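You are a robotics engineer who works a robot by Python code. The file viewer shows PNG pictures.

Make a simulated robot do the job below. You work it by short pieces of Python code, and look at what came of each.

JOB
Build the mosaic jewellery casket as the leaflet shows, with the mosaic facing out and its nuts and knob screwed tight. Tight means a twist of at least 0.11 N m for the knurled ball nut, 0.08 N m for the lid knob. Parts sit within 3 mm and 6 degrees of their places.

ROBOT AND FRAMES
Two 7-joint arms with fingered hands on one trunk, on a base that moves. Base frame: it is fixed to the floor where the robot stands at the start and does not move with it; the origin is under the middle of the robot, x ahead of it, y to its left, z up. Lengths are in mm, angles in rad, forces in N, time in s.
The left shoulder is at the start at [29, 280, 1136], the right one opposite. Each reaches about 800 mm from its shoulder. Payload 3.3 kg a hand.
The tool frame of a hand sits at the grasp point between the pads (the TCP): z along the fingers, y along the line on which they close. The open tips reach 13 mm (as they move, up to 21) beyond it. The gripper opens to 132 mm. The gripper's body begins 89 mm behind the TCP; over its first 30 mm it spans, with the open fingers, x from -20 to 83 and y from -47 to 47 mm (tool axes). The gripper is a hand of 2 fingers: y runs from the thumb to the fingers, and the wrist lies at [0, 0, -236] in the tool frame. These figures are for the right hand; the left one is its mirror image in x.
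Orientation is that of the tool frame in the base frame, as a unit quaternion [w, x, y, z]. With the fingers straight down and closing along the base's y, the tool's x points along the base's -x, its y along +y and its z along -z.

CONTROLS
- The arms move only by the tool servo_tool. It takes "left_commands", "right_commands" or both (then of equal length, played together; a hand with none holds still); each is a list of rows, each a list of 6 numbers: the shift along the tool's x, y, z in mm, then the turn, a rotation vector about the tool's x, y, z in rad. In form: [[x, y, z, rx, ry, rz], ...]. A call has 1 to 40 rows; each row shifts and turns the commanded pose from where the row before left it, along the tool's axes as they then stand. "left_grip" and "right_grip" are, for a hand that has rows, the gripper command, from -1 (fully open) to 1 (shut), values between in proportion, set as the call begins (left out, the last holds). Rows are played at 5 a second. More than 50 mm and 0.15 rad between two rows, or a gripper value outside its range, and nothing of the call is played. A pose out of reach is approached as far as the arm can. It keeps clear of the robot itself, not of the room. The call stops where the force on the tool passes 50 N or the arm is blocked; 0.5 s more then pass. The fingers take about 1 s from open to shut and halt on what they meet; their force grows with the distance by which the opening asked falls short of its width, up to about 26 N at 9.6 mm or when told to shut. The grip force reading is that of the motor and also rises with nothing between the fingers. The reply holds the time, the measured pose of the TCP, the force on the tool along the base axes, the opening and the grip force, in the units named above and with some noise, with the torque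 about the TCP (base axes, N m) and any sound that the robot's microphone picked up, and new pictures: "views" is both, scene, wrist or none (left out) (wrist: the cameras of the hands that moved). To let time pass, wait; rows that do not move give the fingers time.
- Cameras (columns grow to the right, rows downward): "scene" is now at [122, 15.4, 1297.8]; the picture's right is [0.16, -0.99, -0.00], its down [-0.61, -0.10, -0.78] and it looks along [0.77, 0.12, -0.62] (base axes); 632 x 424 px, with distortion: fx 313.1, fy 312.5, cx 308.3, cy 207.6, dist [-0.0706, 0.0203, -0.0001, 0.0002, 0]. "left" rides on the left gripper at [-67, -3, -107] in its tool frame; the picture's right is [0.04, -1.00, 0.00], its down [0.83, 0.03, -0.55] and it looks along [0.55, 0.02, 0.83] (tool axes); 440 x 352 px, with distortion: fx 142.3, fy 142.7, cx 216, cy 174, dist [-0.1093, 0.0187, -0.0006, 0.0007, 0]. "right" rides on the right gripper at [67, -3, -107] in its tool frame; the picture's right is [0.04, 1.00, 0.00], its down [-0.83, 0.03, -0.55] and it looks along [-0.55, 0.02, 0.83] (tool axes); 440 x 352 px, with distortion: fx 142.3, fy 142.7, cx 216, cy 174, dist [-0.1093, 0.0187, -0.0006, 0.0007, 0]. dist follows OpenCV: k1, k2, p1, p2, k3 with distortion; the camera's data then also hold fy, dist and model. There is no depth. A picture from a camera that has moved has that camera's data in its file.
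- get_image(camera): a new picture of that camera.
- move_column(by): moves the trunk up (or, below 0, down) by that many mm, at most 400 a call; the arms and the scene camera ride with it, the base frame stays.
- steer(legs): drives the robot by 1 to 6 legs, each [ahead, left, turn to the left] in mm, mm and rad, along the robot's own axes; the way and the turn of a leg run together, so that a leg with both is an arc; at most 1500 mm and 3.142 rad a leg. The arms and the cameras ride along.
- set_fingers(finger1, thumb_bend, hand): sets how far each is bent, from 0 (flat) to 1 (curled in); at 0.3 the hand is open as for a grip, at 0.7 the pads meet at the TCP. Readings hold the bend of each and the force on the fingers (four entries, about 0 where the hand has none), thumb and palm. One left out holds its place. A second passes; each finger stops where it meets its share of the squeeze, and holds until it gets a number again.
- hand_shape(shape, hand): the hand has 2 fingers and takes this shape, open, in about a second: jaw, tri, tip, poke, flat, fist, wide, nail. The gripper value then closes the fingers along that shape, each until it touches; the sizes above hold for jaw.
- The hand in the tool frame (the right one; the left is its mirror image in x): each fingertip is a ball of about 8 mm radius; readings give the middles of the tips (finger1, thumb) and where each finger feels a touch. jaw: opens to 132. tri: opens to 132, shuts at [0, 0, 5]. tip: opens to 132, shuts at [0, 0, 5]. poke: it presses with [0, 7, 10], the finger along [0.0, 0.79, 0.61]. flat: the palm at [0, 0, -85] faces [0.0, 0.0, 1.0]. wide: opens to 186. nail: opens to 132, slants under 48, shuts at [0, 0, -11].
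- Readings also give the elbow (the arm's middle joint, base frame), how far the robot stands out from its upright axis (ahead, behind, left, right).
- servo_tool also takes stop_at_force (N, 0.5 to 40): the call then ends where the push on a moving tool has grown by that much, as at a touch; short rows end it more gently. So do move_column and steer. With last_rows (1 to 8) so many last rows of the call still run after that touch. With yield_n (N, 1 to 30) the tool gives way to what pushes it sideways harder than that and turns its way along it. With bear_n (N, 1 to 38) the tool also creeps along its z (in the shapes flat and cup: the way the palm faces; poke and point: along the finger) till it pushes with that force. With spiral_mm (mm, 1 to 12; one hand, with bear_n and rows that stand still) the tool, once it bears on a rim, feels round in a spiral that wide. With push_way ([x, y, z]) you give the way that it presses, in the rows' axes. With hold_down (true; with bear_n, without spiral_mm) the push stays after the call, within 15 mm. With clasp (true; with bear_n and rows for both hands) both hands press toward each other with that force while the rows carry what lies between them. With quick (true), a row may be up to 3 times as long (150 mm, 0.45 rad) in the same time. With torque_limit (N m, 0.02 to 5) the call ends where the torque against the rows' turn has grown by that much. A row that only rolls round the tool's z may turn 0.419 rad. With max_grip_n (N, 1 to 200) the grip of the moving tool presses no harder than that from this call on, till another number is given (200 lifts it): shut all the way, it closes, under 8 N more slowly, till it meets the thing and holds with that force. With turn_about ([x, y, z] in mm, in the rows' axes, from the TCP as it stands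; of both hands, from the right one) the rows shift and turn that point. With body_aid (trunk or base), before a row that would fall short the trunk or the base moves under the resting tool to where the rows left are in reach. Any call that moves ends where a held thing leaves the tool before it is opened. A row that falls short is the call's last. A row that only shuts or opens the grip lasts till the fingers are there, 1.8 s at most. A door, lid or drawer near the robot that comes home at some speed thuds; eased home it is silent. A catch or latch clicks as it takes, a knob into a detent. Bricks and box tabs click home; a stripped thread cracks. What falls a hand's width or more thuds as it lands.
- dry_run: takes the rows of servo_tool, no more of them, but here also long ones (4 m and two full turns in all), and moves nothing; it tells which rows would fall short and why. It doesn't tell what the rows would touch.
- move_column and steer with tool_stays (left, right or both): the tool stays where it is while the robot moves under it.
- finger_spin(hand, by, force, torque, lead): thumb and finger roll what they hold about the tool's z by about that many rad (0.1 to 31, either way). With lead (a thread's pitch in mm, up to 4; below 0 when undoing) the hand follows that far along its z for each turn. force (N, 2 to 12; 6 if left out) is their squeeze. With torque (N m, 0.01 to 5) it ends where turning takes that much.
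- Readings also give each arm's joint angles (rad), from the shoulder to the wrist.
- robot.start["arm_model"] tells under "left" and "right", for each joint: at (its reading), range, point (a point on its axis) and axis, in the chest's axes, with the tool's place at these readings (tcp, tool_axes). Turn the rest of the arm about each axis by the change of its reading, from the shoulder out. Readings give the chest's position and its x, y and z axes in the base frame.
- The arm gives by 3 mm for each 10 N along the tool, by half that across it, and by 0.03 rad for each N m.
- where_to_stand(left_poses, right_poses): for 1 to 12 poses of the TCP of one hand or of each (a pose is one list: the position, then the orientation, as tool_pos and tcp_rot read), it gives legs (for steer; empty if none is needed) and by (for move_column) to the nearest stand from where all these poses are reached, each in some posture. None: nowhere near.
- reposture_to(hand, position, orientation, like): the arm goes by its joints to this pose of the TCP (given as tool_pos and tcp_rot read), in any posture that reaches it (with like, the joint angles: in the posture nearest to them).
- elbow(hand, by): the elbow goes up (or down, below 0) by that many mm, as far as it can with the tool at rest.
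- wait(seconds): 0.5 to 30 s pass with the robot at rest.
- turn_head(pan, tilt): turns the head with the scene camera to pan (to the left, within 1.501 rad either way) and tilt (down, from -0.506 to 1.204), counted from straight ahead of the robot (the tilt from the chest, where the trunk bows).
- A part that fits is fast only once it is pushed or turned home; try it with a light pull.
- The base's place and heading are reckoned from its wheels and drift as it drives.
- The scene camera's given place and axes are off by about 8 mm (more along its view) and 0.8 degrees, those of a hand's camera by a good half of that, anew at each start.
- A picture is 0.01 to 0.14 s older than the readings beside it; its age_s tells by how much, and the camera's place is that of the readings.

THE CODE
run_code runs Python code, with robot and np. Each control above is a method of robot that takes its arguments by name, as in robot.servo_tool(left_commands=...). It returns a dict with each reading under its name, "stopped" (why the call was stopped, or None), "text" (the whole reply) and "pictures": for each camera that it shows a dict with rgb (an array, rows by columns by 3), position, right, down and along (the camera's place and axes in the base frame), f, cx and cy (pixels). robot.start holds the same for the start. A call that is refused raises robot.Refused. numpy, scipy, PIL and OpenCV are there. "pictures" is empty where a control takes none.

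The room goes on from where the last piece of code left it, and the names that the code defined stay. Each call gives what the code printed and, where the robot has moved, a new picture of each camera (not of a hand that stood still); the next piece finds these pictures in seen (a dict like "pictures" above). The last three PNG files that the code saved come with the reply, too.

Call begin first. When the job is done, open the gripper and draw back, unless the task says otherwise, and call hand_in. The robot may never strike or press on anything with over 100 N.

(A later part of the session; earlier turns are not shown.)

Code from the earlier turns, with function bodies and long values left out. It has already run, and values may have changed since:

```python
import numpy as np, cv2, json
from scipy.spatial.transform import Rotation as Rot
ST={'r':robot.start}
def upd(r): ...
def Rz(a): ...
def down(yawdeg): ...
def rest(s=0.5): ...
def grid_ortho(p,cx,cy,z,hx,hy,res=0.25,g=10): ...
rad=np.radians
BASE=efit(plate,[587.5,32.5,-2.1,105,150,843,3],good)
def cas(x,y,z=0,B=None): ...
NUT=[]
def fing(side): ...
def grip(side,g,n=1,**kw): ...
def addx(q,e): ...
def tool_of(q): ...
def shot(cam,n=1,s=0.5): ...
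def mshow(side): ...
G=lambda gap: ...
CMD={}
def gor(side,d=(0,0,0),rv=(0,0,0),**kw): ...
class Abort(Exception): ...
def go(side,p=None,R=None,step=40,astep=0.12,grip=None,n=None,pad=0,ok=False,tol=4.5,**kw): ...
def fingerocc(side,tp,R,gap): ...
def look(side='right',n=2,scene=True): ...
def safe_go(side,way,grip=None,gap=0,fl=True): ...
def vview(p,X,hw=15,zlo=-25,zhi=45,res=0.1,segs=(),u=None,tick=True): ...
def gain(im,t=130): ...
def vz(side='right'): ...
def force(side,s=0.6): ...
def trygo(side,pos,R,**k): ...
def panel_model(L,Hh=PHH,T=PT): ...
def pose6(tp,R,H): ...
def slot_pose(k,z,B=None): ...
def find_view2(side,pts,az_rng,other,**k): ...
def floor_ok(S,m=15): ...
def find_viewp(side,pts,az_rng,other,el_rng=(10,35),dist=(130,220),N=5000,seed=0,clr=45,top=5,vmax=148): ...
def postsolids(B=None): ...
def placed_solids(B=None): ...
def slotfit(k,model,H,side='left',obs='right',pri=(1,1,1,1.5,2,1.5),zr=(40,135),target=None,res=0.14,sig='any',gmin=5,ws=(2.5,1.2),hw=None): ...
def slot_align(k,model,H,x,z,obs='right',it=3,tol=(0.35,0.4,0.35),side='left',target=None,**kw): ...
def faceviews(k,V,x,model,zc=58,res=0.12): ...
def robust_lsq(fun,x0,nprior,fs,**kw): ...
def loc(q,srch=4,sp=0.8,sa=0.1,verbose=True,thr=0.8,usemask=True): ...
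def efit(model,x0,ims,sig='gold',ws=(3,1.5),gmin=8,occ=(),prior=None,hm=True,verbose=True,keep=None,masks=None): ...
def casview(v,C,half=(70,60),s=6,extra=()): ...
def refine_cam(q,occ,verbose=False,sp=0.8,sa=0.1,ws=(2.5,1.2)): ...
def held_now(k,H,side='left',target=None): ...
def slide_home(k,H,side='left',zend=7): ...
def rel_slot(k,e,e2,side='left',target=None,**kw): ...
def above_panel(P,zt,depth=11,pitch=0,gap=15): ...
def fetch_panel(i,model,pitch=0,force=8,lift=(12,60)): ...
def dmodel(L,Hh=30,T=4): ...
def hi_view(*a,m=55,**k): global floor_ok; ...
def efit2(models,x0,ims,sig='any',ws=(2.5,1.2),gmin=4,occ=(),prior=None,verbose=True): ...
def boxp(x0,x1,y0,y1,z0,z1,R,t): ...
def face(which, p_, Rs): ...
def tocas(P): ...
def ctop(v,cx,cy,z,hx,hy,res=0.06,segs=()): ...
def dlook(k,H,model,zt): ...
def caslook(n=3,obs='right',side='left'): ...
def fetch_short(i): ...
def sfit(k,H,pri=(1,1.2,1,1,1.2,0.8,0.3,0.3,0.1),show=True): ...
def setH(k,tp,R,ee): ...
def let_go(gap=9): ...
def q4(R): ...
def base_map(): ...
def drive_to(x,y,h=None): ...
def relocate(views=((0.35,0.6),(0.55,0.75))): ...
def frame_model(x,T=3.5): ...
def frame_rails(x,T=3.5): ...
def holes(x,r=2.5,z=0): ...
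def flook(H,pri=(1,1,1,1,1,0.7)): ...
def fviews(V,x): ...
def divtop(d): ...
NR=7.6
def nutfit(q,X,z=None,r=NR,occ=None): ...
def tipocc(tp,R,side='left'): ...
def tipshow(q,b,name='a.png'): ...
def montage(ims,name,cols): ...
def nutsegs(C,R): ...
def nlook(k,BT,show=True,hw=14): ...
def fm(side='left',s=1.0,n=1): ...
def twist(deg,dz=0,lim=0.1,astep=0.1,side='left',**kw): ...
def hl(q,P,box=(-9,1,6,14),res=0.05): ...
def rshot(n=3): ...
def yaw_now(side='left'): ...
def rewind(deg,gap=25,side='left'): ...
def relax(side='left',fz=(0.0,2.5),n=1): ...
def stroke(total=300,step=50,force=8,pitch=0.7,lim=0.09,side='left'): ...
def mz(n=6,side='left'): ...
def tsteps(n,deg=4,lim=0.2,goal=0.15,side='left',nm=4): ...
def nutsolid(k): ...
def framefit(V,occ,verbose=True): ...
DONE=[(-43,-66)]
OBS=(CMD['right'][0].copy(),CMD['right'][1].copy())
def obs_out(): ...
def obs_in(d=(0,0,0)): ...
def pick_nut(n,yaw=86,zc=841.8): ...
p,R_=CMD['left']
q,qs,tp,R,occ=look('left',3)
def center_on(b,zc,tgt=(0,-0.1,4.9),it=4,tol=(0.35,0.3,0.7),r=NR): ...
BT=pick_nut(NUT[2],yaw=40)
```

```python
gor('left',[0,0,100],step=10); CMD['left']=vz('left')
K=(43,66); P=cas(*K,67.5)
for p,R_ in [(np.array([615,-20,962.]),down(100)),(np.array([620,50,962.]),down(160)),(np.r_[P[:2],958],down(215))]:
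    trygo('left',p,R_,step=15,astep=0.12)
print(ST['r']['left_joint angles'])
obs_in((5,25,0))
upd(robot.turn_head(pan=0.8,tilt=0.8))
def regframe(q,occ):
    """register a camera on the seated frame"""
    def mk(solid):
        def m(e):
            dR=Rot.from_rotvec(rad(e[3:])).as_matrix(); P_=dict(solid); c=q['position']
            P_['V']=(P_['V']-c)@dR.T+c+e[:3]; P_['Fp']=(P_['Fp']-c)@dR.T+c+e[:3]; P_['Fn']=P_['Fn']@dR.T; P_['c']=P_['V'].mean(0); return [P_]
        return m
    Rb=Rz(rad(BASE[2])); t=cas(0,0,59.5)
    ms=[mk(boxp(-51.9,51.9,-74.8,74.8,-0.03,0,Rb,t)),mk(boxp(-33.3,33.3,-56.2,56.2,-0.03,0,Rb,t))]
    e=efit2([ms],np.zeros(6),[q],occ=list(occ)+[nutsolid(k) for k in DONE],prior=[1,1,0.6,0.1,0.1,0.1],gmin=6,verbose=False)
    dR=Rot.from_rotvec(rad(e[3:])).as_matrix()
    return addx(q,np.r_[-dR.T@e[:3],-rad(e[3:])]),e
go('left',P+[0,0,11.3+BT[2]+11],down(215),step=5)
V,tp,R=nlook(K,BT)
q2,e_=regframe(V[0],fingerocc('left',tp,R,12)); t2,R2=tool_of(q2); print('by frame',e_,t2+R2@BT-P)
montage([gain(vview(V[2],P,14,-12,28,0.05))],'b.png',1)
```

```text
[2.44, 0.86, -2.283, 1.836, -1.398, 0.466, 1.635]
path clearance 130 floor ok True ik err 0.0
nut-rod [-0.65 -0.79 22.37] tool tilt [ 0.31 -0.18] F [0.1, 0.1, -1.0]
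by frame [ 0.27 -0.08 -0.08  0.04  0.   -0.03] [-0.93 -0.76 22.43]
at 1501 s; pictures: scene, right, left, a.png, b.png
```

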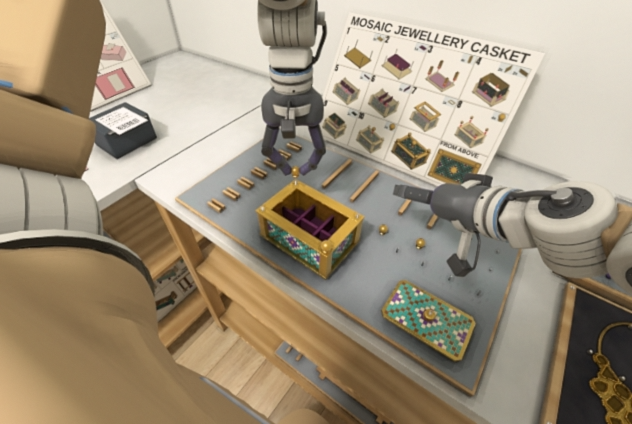

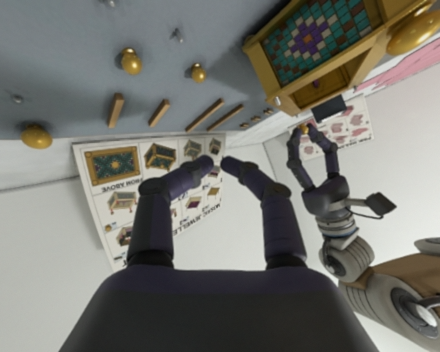

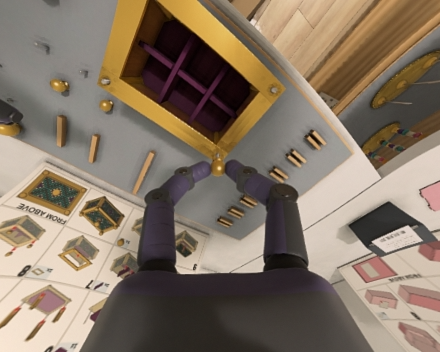

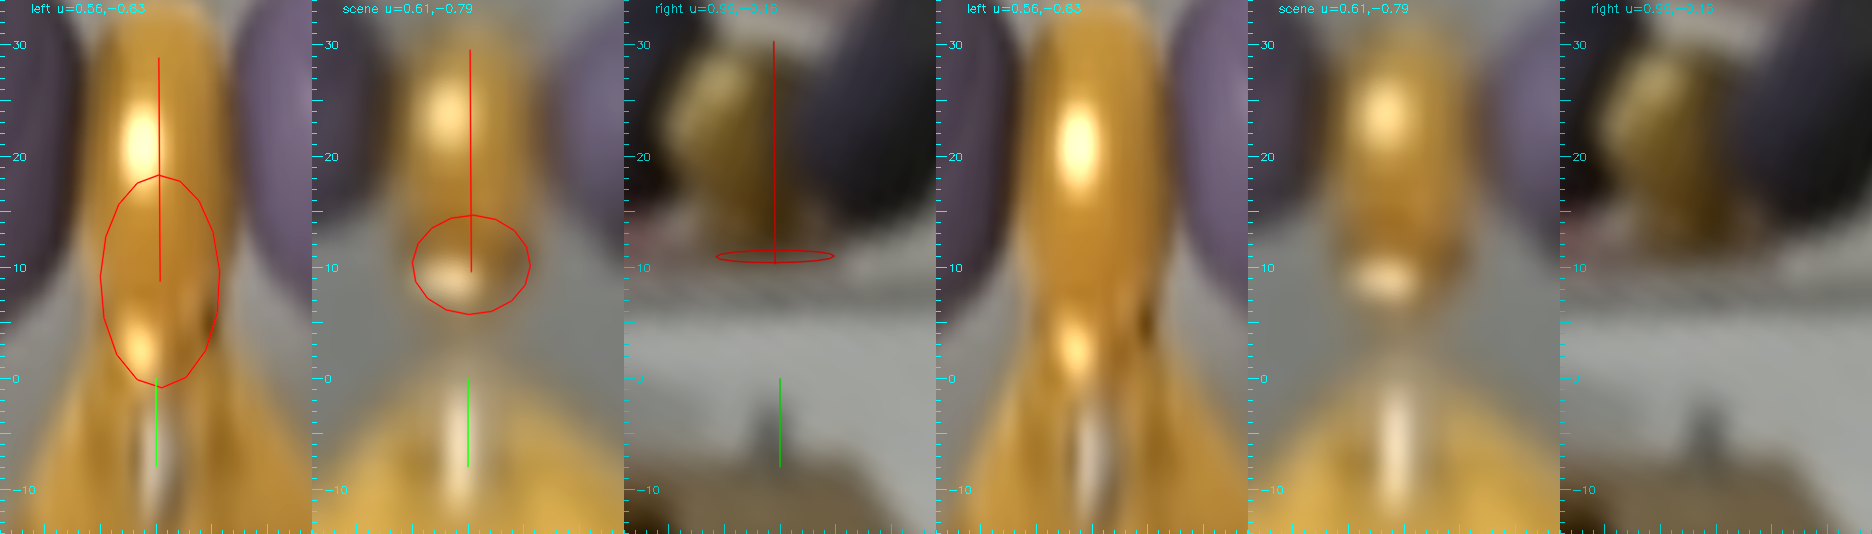

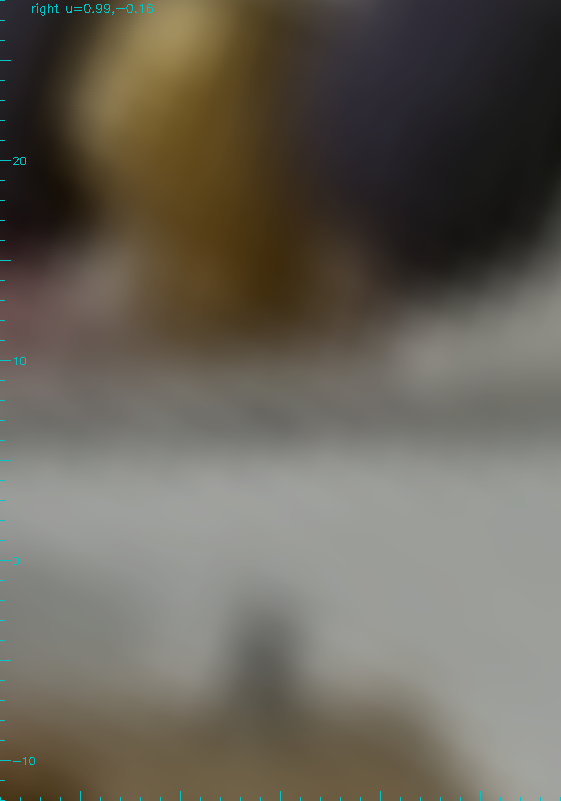

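```python
def nut_err(K,BT):
    q=loc(shot('left',3),verbose=False); tp,R=tool_of(q); q2,e_=regframe(q,fingerocc('left',tp,R,12)); t2,R2=tool_of(q2)
    d=t2+R2@BT-cas(*K,67.5); print('  nut-rod',d,'reg',e_[:3],'tilt',np.degrees(R2[:2,2])); return d,R2
def nut_align(K,BT,h=14.0,off=(0,0),hb=11.3):
    for i in range(5):
        d,R2=nut_err(K,BT); d=d-np.r_[off,0]
        if abs(d[:2]).max()<0.35 and abs(d[2]-h)<1.2: return True
        dr=np.cross(R2[:,2],[0,0,-1.])*0.7
        gor('left',[-d[0]*0.8,-d[1]*0.8,h+2.5-d[2]],dr,step=3); gor('left',[0,0,-2.5],step=1.3,stop_at_force=2)
    return abs(d[:2]).max()<0.6
def nut_on(n=16):
    for i in range(n):
        gor('left',[0,0,-0.7]); f,m=fm('left',0.6); print(' ',i,f,end=';')
        if f[2]>1.6: break
        lat=np.where(abs(f[:2])>0.8,f[:2]*0.12,0)
        if abs(lat).max()>0: gor('left',[lat[0],lat[1],0])
    print()
ok=nut_align(K,BT); print(ok)
if ok:
    nut_on(); d,_=nut_err(K,BT)
V,tp,R=nlook(K,BT)
```

```text
nut-rod [-0.87 -0.73 22.47] reg [ 0.25 -0.08 -0.09] tilt [ 0.32 -0.21]
  nut-rod [ 0.67 -0.49 13.95] reg [-0.07  0.29 -0.32] tilt [0.01 0.13]
  nut-rod [-0.88  0.32 15.17] reg [-0.96  0.54  0.03] tilt [0.03 0.15]
  nut-rod [-0.29 -0.29 12.86] reg [-0.39  0.61  0.26] tilt [-0.24 -0.32]
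True
  0 [ 0.12 -0.49 -0.35];  1 [ 0.21  0.41 -0.24];  2 [ 0.05  0.13 -0.37];  3 [ 0.11  0.08 -0.59];  4 [ 0.09  0.32 -0.35];  5 [ 0.25  0.15 -0.06];  6 [-0.39  0.2  -0.7 ];  7 [-0.32  0.29  0.02];  8 [-0.03  0.05  0.16];  9 [-0.9  -0.6  -1.34];  10 [-2.   -0.53  0.5 ];  11 [-1.27  0.74  2.04];
  nut-rod [-0.06 -0.56  4.92] reg [ 0.25  0.68 -0.16] tilt [-0.23 -0.27]
nut-rod [ 0.28 -0.06  4.75] tool tilt [-0.22 -0.28] F [-0.4, 1.8, 1.4]
at 1522 s; pictures: scene, left, a.png
```

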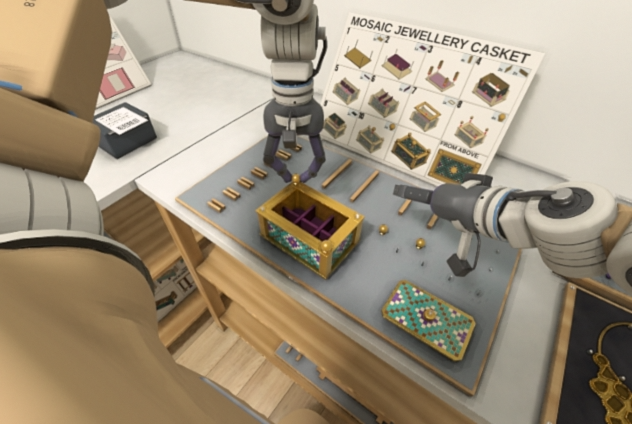

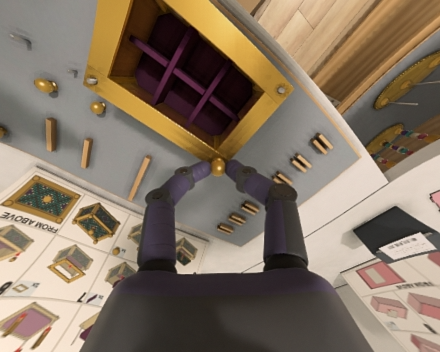

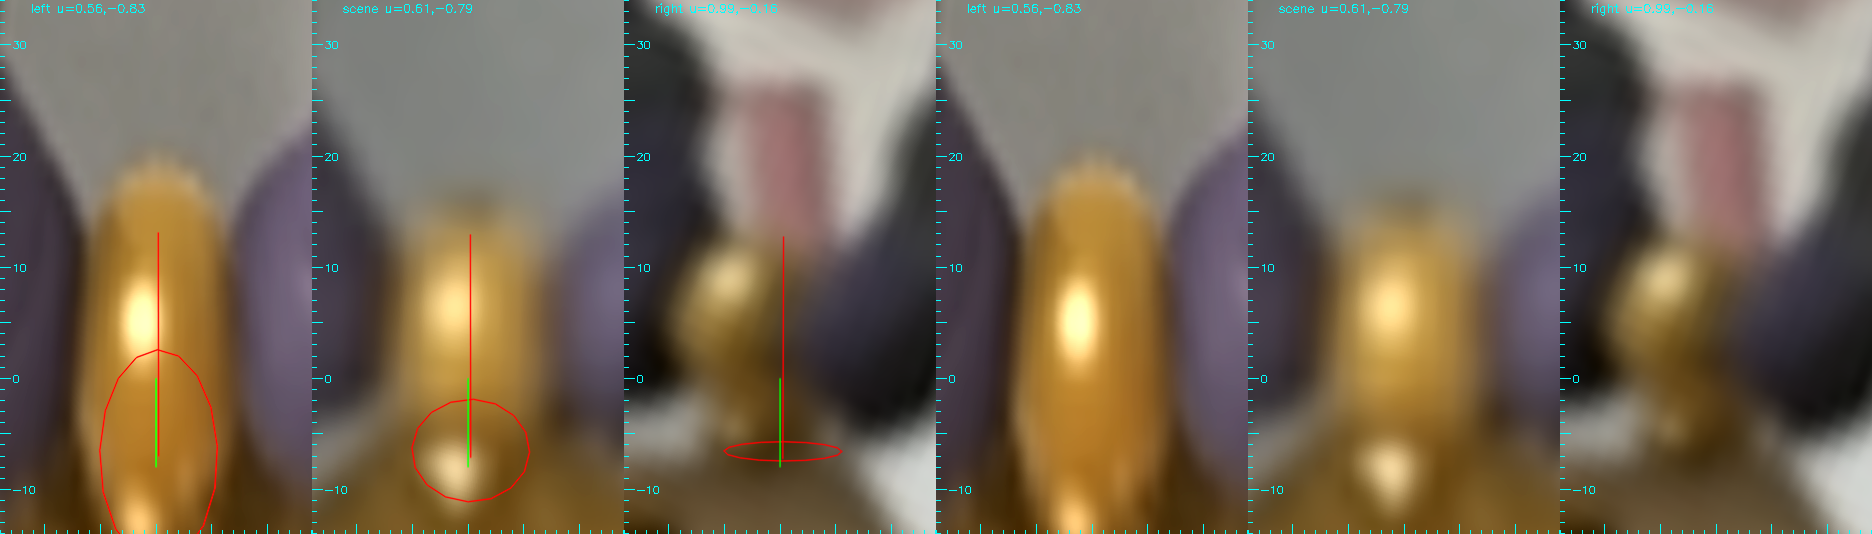

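```python
def j7(side='left'): return ST['r'][side+'_joint angles'][6]
def relax(side='left',fz=(0.0,2.5),n=1,zmove=True):
    for i in range(n):
        f,m=fm(side,0.6)
        lat=np.where(abs(f[:2])>0.8,f[:2]*0.1,0); dz=(-0.2 if f[2]<fz[0]-0.8 else (0.2 if f[2]>fz[1] else 0)) if zmove else 0
        if abs(lat).max()>0 or dz: gor(side,[lat[0],lat[1],dz])
    return f,m
def stroke(force=14,step=50,pitch=0.7,lim=0.09,jend=-2.7,side='left',push=False):
    grip(side,1,max_grip_n=force); relax(side,n=2,zmove=False); y0=j7(); log=[]
    while j7()>jend+0.15:
        d=min(step,np.degrees(j7()-jend))
        r=twist(d,-pitch*d/360,lim,side=side)
        if r['stopped']:
            f,m=fm(side); print('  STOP after',round(np.degrees(y0-j7())),r['stopped'][:100],'F',f,'M',m,log); return True,np.degrees(y0-j7())
        f,m=relax(side,fz=(1.5,3.5) if push else (0,2.5)); log.append((round(float(m[2]),2),round(float(f[2]),1),round(float(np.hypot(*f[:2])),1)))
        if f[2]>5: raise Abort(f'fingers ride up {log}')
    print('  stroke',round(np.degrees(y0-j7())),'(Mz,Fz,Flat)',log,'gap',ST['r'][side+'_finger_gap']); return False,np.degrees(y0-j7())
def regrip(K,zb,jto=2.7,dzt=4.3):
    rewind(np.degrees(jto-j7()))
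    for i in range(3):
        d,R2=nut_err(K,np.array([0,0,dzt])); d[2]-=zb
        if abs(d[:2]).max()<0.5 and abs(d[2])<0.5: break
        dr=np.cross(R2[:,2],[0,0,-1.])*0.7
        gor('left',-d*0.8+[0,0,2.5],dr); gor('left',[0,0,-2.5],step=1.3,stop_at_force=3)
def screw(K,z0=5.4,zend=3.35,maxn=6,first=True,tot=0):
    for i in range(maxn):
        if not(first and i==0): regrip(K,max(zend,z0-0.7*tot/360))
        st,a=stroke(force=8 if first and i==0 else 15,push=first and i==0); tot+=a
        if st: break
    print('total',round(tot)); return st,tot
st,tot=screw(K,maxn=5)
V,tp,R=nlook(K,np.array([0,0,4.3]))
```

```text
stroke 249 (Mz,Fz,Flat) [(0.01, -1.1, 2.3), (0.0, -1.2, 2.3), (0.04, -0.5, 3.0), (0.01, -0.7, 2.7), (0.02, 1.3, 1.4)] gap 11.6
  nut-rod [-0.53 -0.51  4.15] reg [-0.68 -0.62  0.87] tilt [ 0.24 -0.48]
  nut-rod [ 0.06 -0.07  4.32] reg [-0.54 -0.5   0.1 ] tilt [-0.07 -0.13]
  nut-rod [-0.33 -0.96  5.67] reg [-0.64 -0.75  0.63] tilt [-0.12 -0.09]
  stroke 307 (Mz,Fz,Flat) [(0.0, 0.1, 2.3), (0.02, 0.0, 3.6), (0.04, 0.5, 4.0), (0.02, 0.2, 6.3), (0.0, 0.1, 2.7), (0.02, 0.1, 3.6), (0.03, 0.2, 1.6)] gap 11.3
  nut-rod [-0.12 -0.36  4.67] reg [-0.29 -0.44  0.67] tilt [0.11 0.36]
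  stroke 308 (Mz,Fz,Flat) [(-0.02, -0.1, 2.2), (0.03, -0.8, 0.1), (0.05, -1.2, 2.7), (0.03, -1.3, 2.7), (0.0, -0.3, 1.3), (-0.02, 0.2, 1.9), (0.05, -0.1, 2.4)] gap 11.2
  nut-rod [ 0.13 -0.16  4.44] reg [-0.74 -0.85  0.37] tilt [-0.11  0.03]
  nut-rod [-0.22 -0.98  5.15] reg [-1.32 -0.78  0.63] tilt [-0.06  0.08]
  nut-rod [-0.49 -0.42  3.35] reg [-0.68 -0.24  0.44] tilt [ 0.22 -0.07]
  stroke 308 (Mz,Fz,Flat) [(0.02, -0.3, 3.0), (-0.01, 0.2, 1.1), (0.04, -0.2, 3.0), (0.04, 0.1, 3.2), (0.02, 0.1, 1.6), (0.08, -0.1, 0.2), (0.07, -0.1, 2.4)] gap 11.4
  nut-rod [ 0.09 -0.61  3.64] reg [-0.57 -0.65  0.84] tilt [0.26 0.23]
  nut-rod [-0.35 -0.54  3.17] reg [-0.2  -0.08  0.98] tilt [-0.24 -0.12]
  nut-rod [-0.75  0.67  2.7 ] reg [-0.81 -0.5   1.17] tilt [0.16 0.16]
   msg: stopped in row 4 (left hand): the torque grew by the amount asked; the commanded pose is now the measured one
t=1672.1 left p=[629.14  99.6  917.7 ] ypr=[-104.23   -0.09   -0.07] F=[1.7, 0.0, 0.3] M=[-0.03, 0.01, 0.06] gap=10.6 gf=14.5 stop=stopped in row 4 (left hand): the torque grew by the amount asked; the commanded pose is now the measured one
  STOP after 17 stopped in row 4 (left hand): the torque grew by the amount asked; the commanded pose is now the mea F [0.85 0.88 0.09] M [ 0.01 -0.01  0.08] []
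total 1188
nut-rod [ 1.31 -0.91  2.81] tool tilt [ 0.   -0.29] F [1.3, 1.0, -0.5]
at 1674 s; pictures: scene, left, a.png
```

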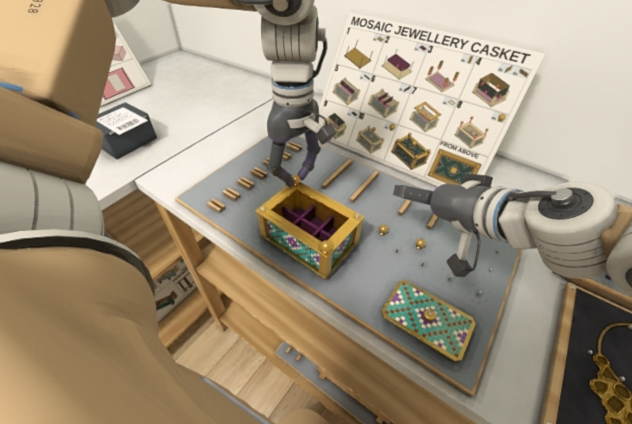

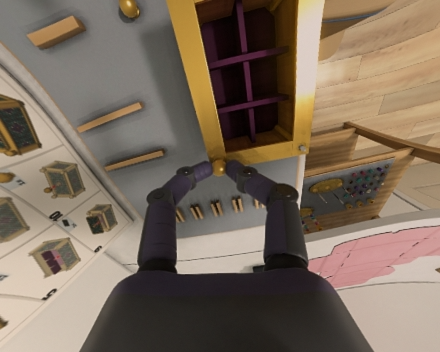

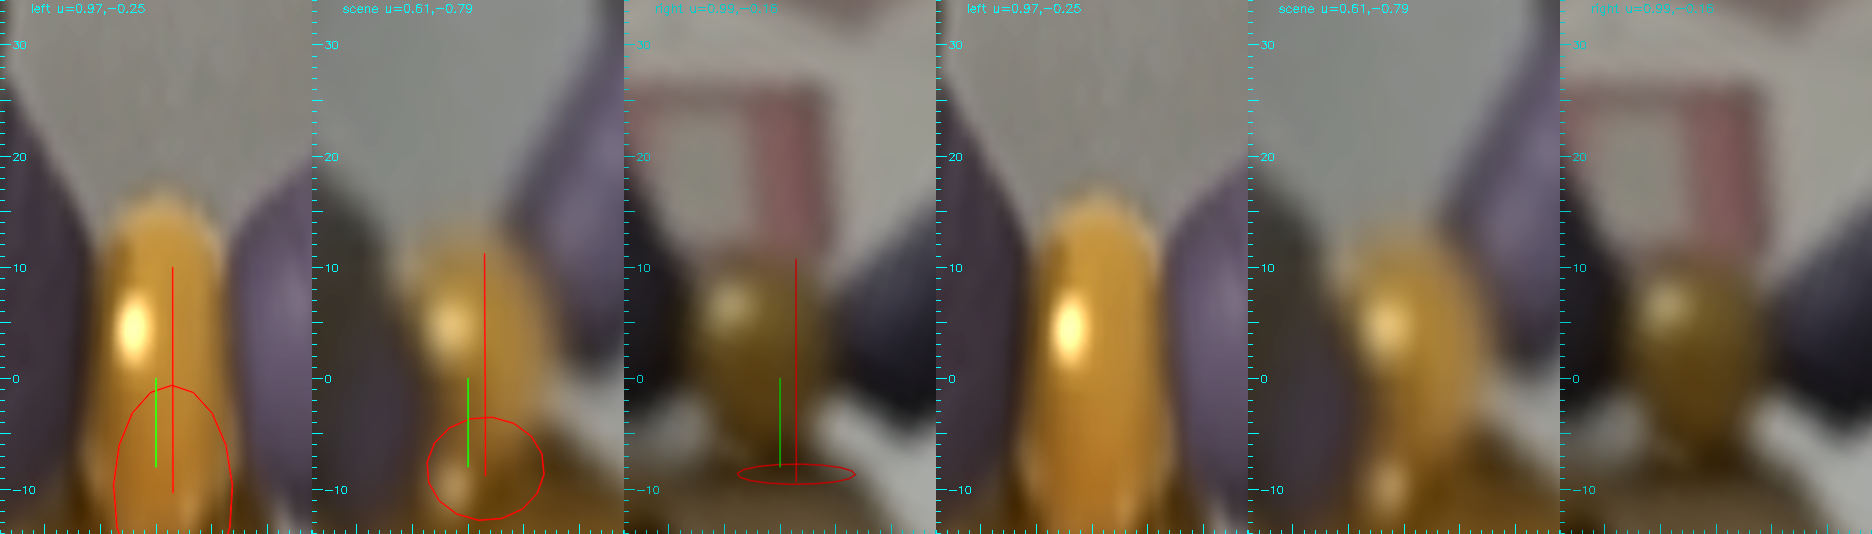

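```python
def tighten(goal=0.15,force=23,n=20,deg=5):
    grip('left',1,max_grip_n=force); rest(); relax(n=2,zmove=False)
    for i in range(n):
        if j7()<-2.85: print('out of wrist range'); return False
        r=twist(deg,0,0.2,astep=0.035); m,f=mz(4); print(i,'Mz',m[2],'F',f,ST['r']['left_touch'],(r['stopped'] or '')[:60],r.get('sound') or '')
        if r['stopped']: return False
        if m[2]>=goal-0.01:
            m2,f=mz(8); print('   check',m2,f)
            if (m[2]+2*m2[2])/3>=goal-0.004: return True
        if abs(f[2])>4: print('vertical force'); return False
        lat=np.where(abs(f[:2])>1.0,f[:2]*0.08,0)
        if abs(lat).max()>0: gor('left',[lat[0],lat[1],0])
    return False
print(tighten()); fing('left')
V,tp,R=nlook(K,np.array([0,0,4.3]))
```

```text
0 Mz 0.095 F [-1.7 -1.5  0.2] [[0.3, 6.5, 5.0], [0.3, -9.1, 4.6]]  
1 Mz 0.12 F [ 1.8 -1.5 -0. ] [[-0.2, 7.9, 5.0], [0.1, -8.2, 4.6]]  
2 Mz 0.118 F [ 0.4  1.1 -0. ] [[0.6, 7.3, 4.9], [0.0, -8.2, 4.1]]  
3 Mz 0.132 F [-2.5 -0.7 -0.2] [[0.2, 7.0, 5.4], [0.1, -7.8, 4.1]]  
4 Mz 0.11 F [ 1.3 -2.2 -0. ] [[-0.9, 6.4, 4.3], [0.0, -8.2, 3.6]]  
5 Mz 0.135 F [-1.9 -2.  -0.2] [[-0.3, 7.2, 5.4], [-0.6, -8.5, 4.1]]  
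6 Mz 0.122 F [-2.4 -1.1  0.1] [[-0.5, 7.2, 4.9], [-0.8, -7.7, 4.0]]  
7 Mz 0.148 F [0.2 0.7 0. ] [[-0.3, 7.2, 4.4], [0.5, -7.5, 4.6]]  
   check [ 0.   -0.01  0.15] [0.4 1.  0.1]
True
tip 10.3 [[0.0, 11.9, 5.4], [0.1, -14.2, 3.8]] [0.68, 0.66] 23.4 [22.5, 0.1, 0.1, 0.1, 22.9, 0.0]
nut-rod [-0.63 -0.55  3.6 ] tool tilt [-0.06 -0.45] F [0.9, 1.0, -0.9]
at 1707 s; pictures: scene, left, a.png
```

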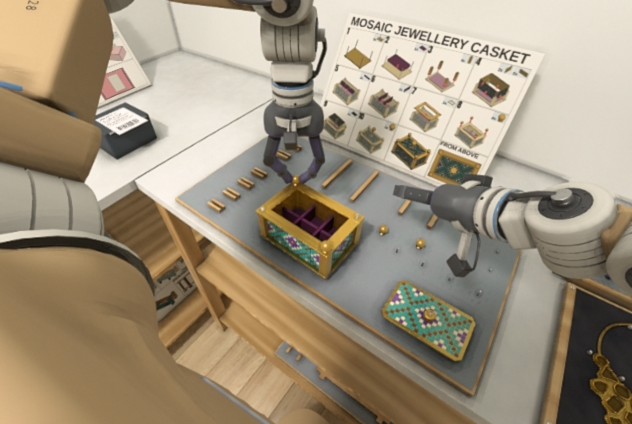

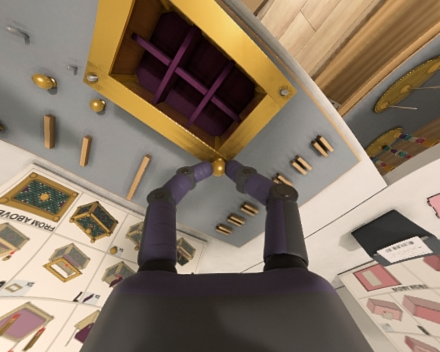

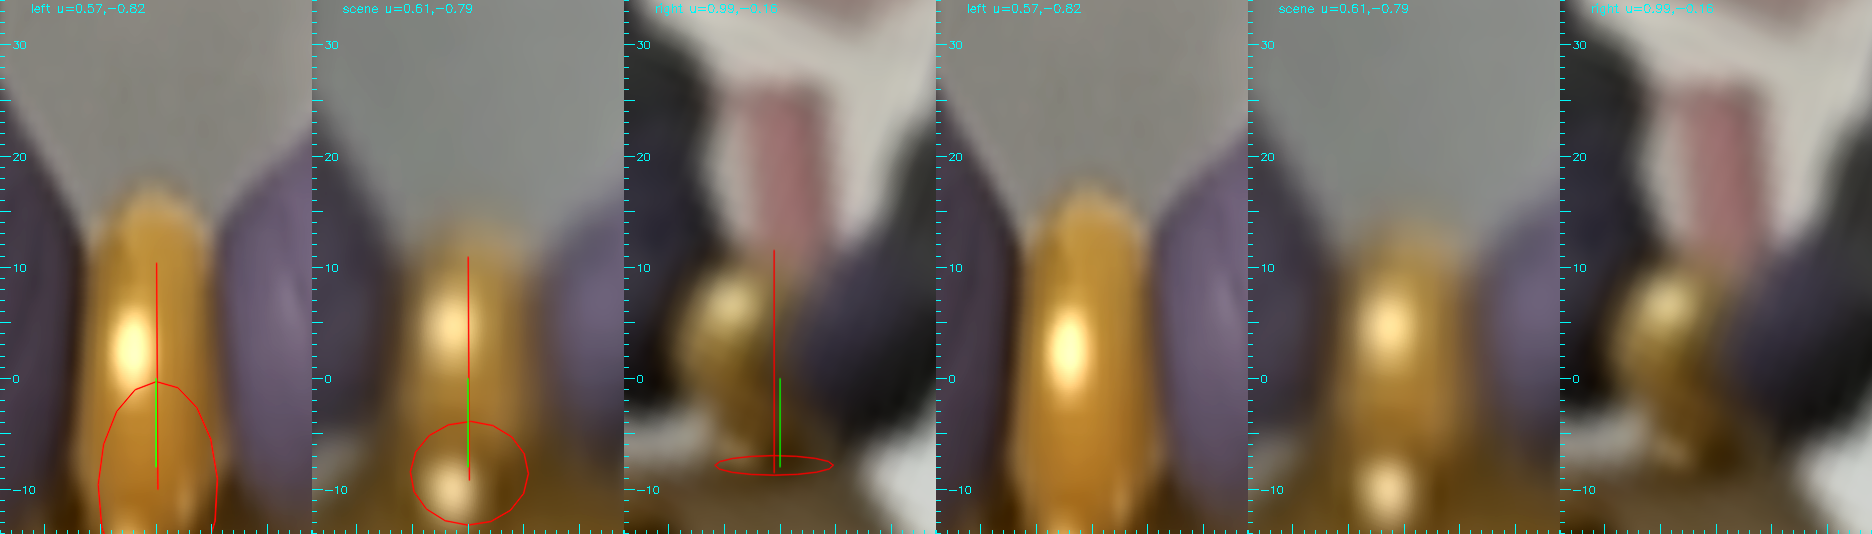

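```python
def release_nut(K):
    grip('left',1,max_grip_n=6); rest(); grip('left',G(26)); rest(); print('zero',mz(6)); gor('left',[0,0,45],step=8); DONE.append(K); CMD['left']=vz('left')
release_nut(K)
obs_out()
for p,R_ in [(np.array([635,60,965.]),down(130)),(np.array([655,0,965.]),down(60))]: trygo('left',p,R_,step=20)
BT=pick_nut(NUT[0],yaw=-4)
```

```text
zero (array([ 0.01, -0.01,  0.  ]), array([ 0.1, -0. , -0.1]))
path clearance 144 floor ok True ik err 0.0
ball [673.48 -64.41 841.8    7.52] [ 0.06 -0.19 29.66]
tcp [673.99 -64.71 845.86] ball [673.03 -64.98 841.8    7.46] in tool [ 0.92 -0.36  4.06] [-0.42  0.18 -0.31]
tcp [672.91 -64.71 846.72] ball [672.75 -65.05 841.8    7.43] in tool [ 0.13 -0.39  4.92] [0.19 0.12 0.06]
t=1737.7 left p=[672.7  -64.06 857.  ] ypr=[-4.41  0.24  0.33] F=[0.2, 1.1, -0.5] M=[0.02, -0.01, -0.03] gap=12.0 gf=4.9 stop=None
tip 12.0 [[0.0, 15.0, 5.8], [-0.2, -14.0, 4.6]] [0.66, 0.67] 4.9 [4.8, 0.1, 0.0, 0.0, 4.7, 0.0]
[0.47 0.71 4.93] [0.25 0.69 4.93]
at 1738 s; pictures: scene, right, left, a.png
```

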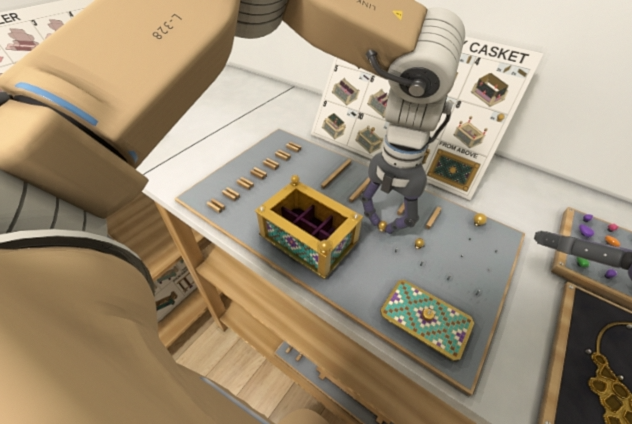

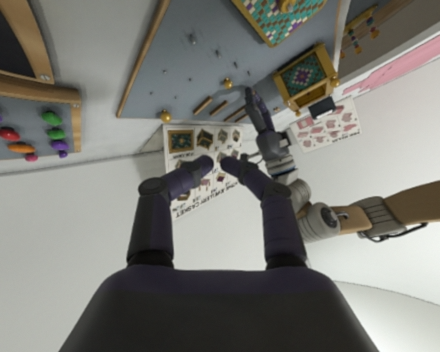

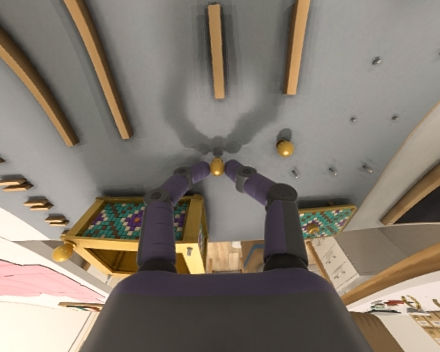

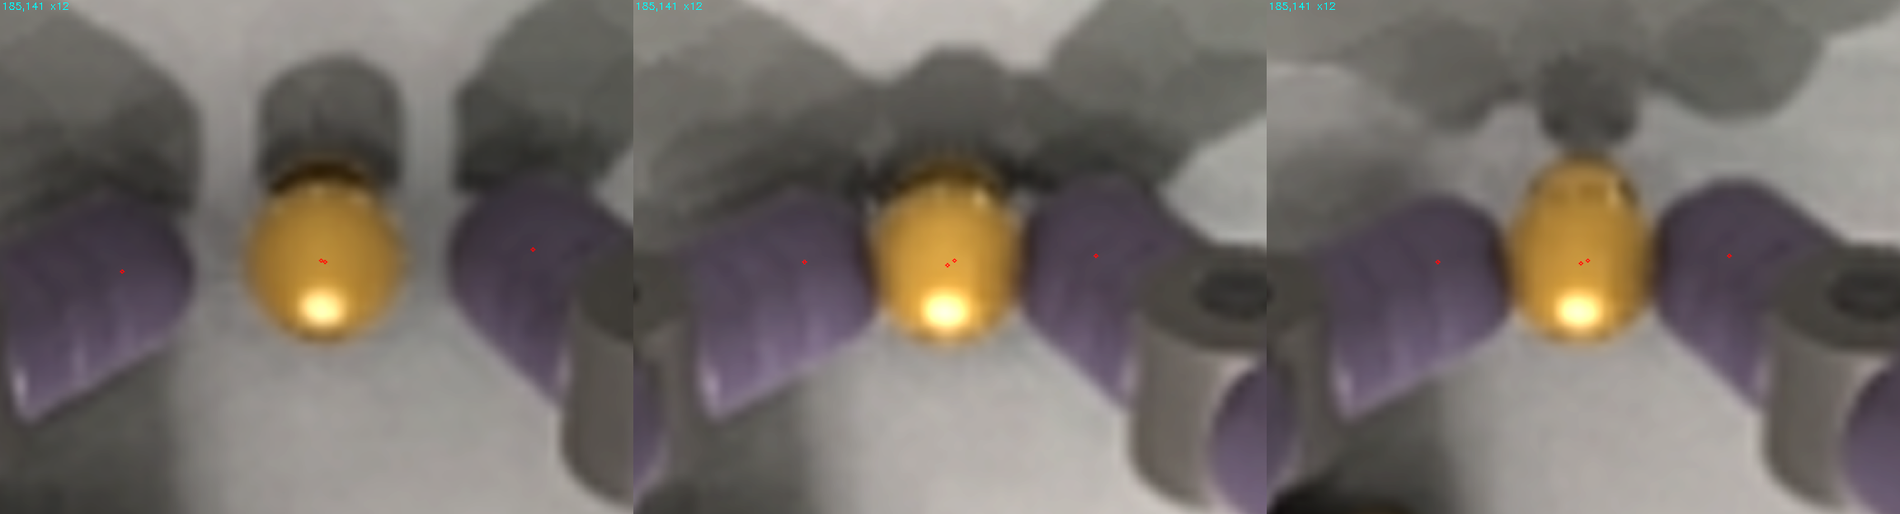

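```python
gor('left',[0,0,105],step=10); CMD['left']=vz('left')
K=(-43,66); P=cas(*K,67.5)
for p,R_ in [(np.array([630,0,968.]),down(80)),(np.array([580,60,968.]),down(160)),(np.r_[P[:2],962],down(235))]:
    trygo('left',p,R_,step=15,astep=0.12)
print(ST['r']['left_joint angles'])
upd(robot.turn_head(pan=0.95,tilt=0.85))
trygo('left',P+[0,0,11.3+BT[2]+11],down(235),step=5)
ok=nut_align(K,BT,h=20); print(ok)
V,tp,R=nlook(K,BT)
```

```text
[2.651, 1.038, -2.299, 2.264, -1.44, 0.483, 2.229]
  nut-rod [ 2.16  0.14 22.26] reg [ 0.13  0.32 -0.12] tilt [ 0.3  -0.07]
  nut-rod [ 0.74  0.61 20.68] reg [-1.03  0.54 -0.14] tilt [ 0.38 -0.1 ]
  nut-rod [-0.56 -0.74 20.62] reg [-0.93  1.   -0.03] tilt [-0.46 -0.1 ]
  nut-rod [-0.73  0.37 19.64] reg [-1.51  0.1   0.43] tilt [-0.23  0.16]
  nut-rod [ 0.01 -0.02 19.65] reg [-0.57  0.55  0.01] tilt [ 0.08 -0.26]
True
nut-rod [-0.24  0.65 19.85] tool tilt [ 0.16 -0.15] F [0.2, 0.1, 0.4]
at 1761 s; pictures: scene, left, a.png
```

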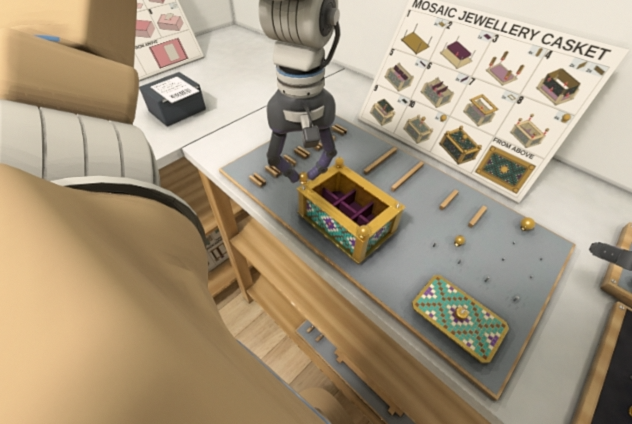

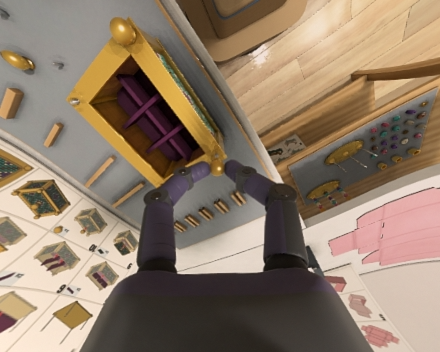

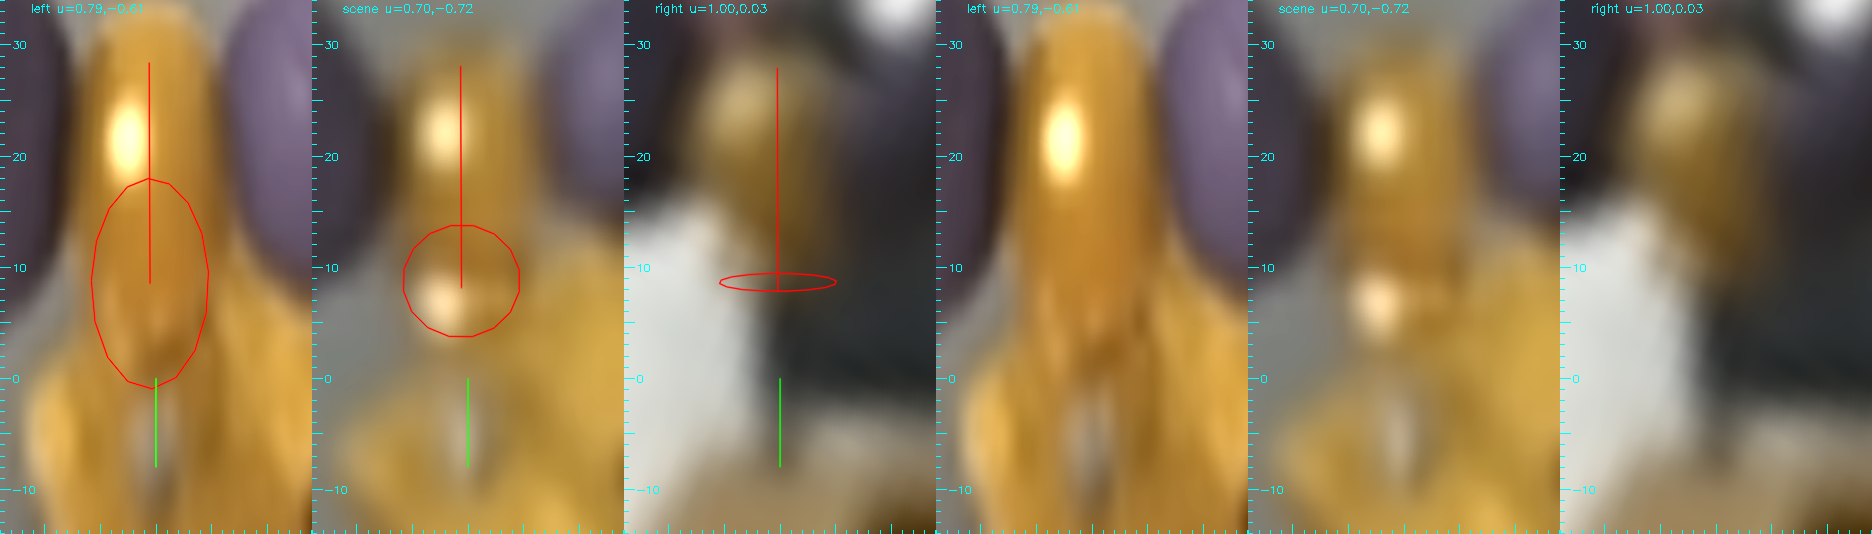

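```python
gor('left',[0.25,-0.2,-5.7],step=1.3,stop_at_force=2)
ok=nut_align(K,BT,h=14,off=(0.2,-0.15)); print(ok)
if ok:
    nut_on(); d,_=nut_err(K,BT)
V,tp,R=nlook(K,BT)
```

```text
nut-rod [ 1.08 -0.03 14.2 ] reg [-0.73  0.23 -0.09] tilt [ 0.14 -0.26]
  nut-rod [-0.17 -0.35 13.93] reg [-0.09  0.62  0.02] tilt [ 0.04 -0.28]
  nut-rod [ 0.11 -1.56 14.77] reg [ 0.24  0.29 -0.65] tilt [0.19 0.47]
  nut-rod [ 0.23  1.04 13.84] reg [-0.64  0.48  0.03] tilt [-0.37  0.04]
  nut-rod [ 0.2  -0.19 14.49] reg [-0.71  0.32  0.01] tilt [0.25 0.01]
True
  0 [-0.13 -0.03 -0.25];  1 [ 0.09 -0.13  0.1 ];  2 [-0.07  0.46 -0.22];  3 [ 0.22 -0.05 -0.1 ];  4 [-0.04 -0.01 -0.26];  5 [ 0.18  0.02 -0.07];  6 [-0.45 -0.11 -0.03];  7 [ 0.06  0.25 -0.26];  8 [-0.18  0.    0.11];  9 [ 0.1  -0.01  0.04];  10 [ 0.44  0.04 -0.29];  11 [ 0.46 -0.48 -0.33];  12 [ 0.85  1.6  -1.99];  13 [0.15 1.54 0.57];  14 [0.48 1.17 1.05];  15 [ 0.09 -0.1   2.82];
  nut-rod [0.35 0.15 3.67] reg [-0.53  0.23  0.21] tilt [ 0.25 -0.08]
nut-rod [0.13 0.54 4.08] tool tilt [0.33 0.05] F [-0.1, 0.2, 2.2]
at 1790 s; pictures: scene, left, a.png
```

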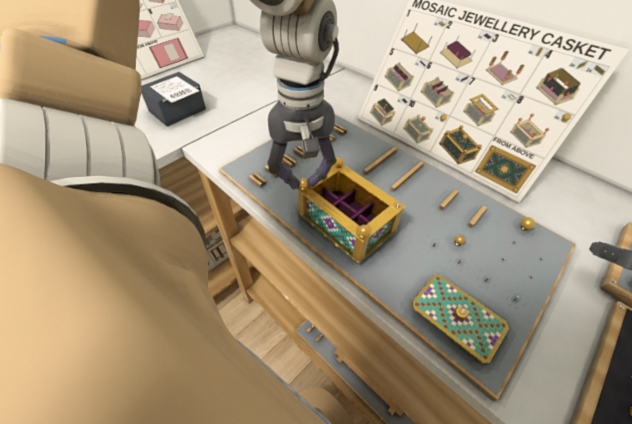

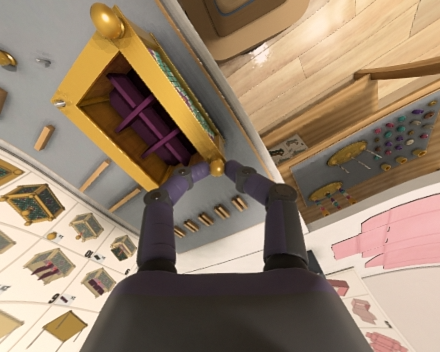

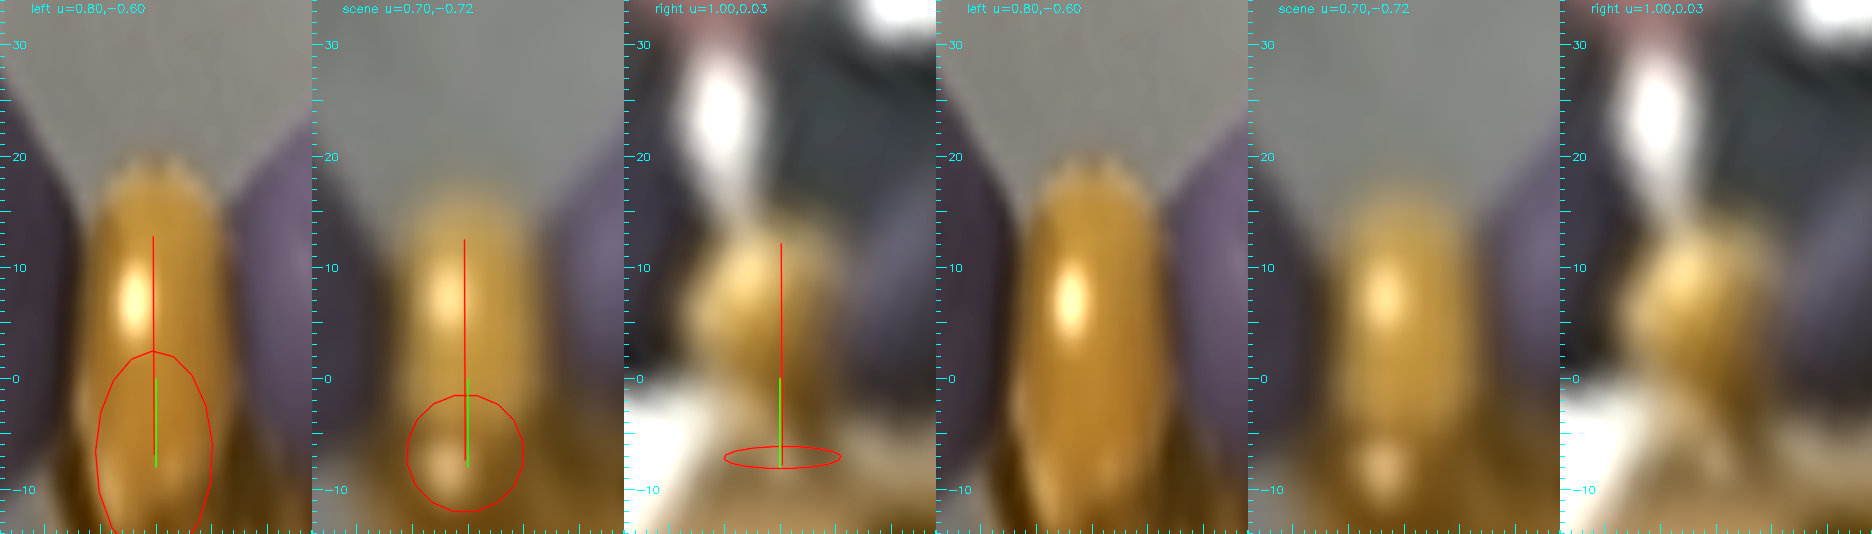

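```python
st,tot=screw(K,maxn=5)
V,tp,R=nlook(K,np.array([0,0,4.3])); print(j7())
```

```text
stroke 284 (Mz,Fz,Flat) [(0.05, 1.5, 3.4), (0.03, 1.8, 3.6), (0.01, 1.0, 2.7), (0.04, 1.8, 2.1), (0.0, 1.5, 2.3), (-0.01, 1.6, 3.6)] gap 12.0
  nut-rod [ 0.23 -0.63  3.07] reg [-0.96 -0.1  -0.19] tilt [0.18 0.08]
  nut-rod [ 0.25 -0.21  4.56] reg [-0.95 -0.18 -0.03] tilt [0.15 0.11]
  stroke 310 (Mz,Fz,Flat) [(-0.01, 0.4, 1.9), (0.0, -1.8, 3.7), (0.02, -1.6, 2.7), (0.04, 0.1, 1.5), (0.02, 0.0, 2.7), (0.03, 0.2, 2.3), (-0.03, -0.0, 1.2)] gap 10.2
  nut-rod [ 0.5  -0.64  4.77] reg [-1.5  -0.5   1.24] tilt [-0.05 -0.26]
  nut-rod [-0.83  0.47  4.56] reg [-0.41  0.2   0.3 ] tilt [ 0.01 -0.21]
  nut-rod [0.56 0.09 4.25] reg [-1.16 -0.29  0.34] tilt [0.4  0.06]
  stroke 310 (Mz,Fz,Flat) [(0.0, 0.2, 0.8), (0.0, -0.1, 1.9), (0.03, -0.1, 2.4), (0.01, 0.1, 2.6), (0.02, -0.0, 2.8), (0.05, -0.3, 0.8), (0.02, 0.2, 2.4)] gap 10.5
  nut-rod [ 0.54 -0.19  4.15] reg [-0.89 -0.36  0.4 ] tilt [-0.29  0.26]
  nut-rod [-0.27  0.03  3.53] reg [-1.75  0.25  0.53] tilt [ 0.03 -0.22]
  stroke 309 (Mz,Fz,Flat) [(0.06, -0.1, 2.3), (0.06, -0.0, 2.9), (0.02, -0.1, 2.2), (0.04, -0.1, 3.2), (-0.02, -0.3, 2.0), (0.05, -0.1, 2.6), (0.1, 0.0, 2.8)] gap 10.6
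  nut-rod [-0.11 -0.37  4.09] reg [-1.31  0.15  0.42] tilt [ 0.06 -0.1 ]
  nut-rod [-0.31  0.45  3.13] reg [-0.78  0.12  0.08] tilt [ 0.11 -0.09]
   msg: stopped in row 5 (left hand): the torque grew by the amount asked; the commanded pose is now the measured one
t=1944.9 left p=[542.13 107.21 918.9 ] ypr=[-120.71    0.31   -0.09] F=[0.7, 2.5, 0.3] M=[0.0, 0.0, 0.1] gap=10.9 gf=15.3 stop=stopped in row 5 (left hand): the torque grew by the amount asked; the commanded pose is now the measured one
  STOP after 20 stopped in row 5 (left hand): the torque grew by the amount asked; the commanded pose is now the mea F [ 0.24  2.71 -0.31] M [ 0.01 -0.05  0.08] []
total 1233
nut-rod [-1.47 -0.22  3.27] tool tilt [0.13 0.21] F [0.2, 3.4, 0.3]
2.342
at 1946 s; pictures: scene, left, a.png
```

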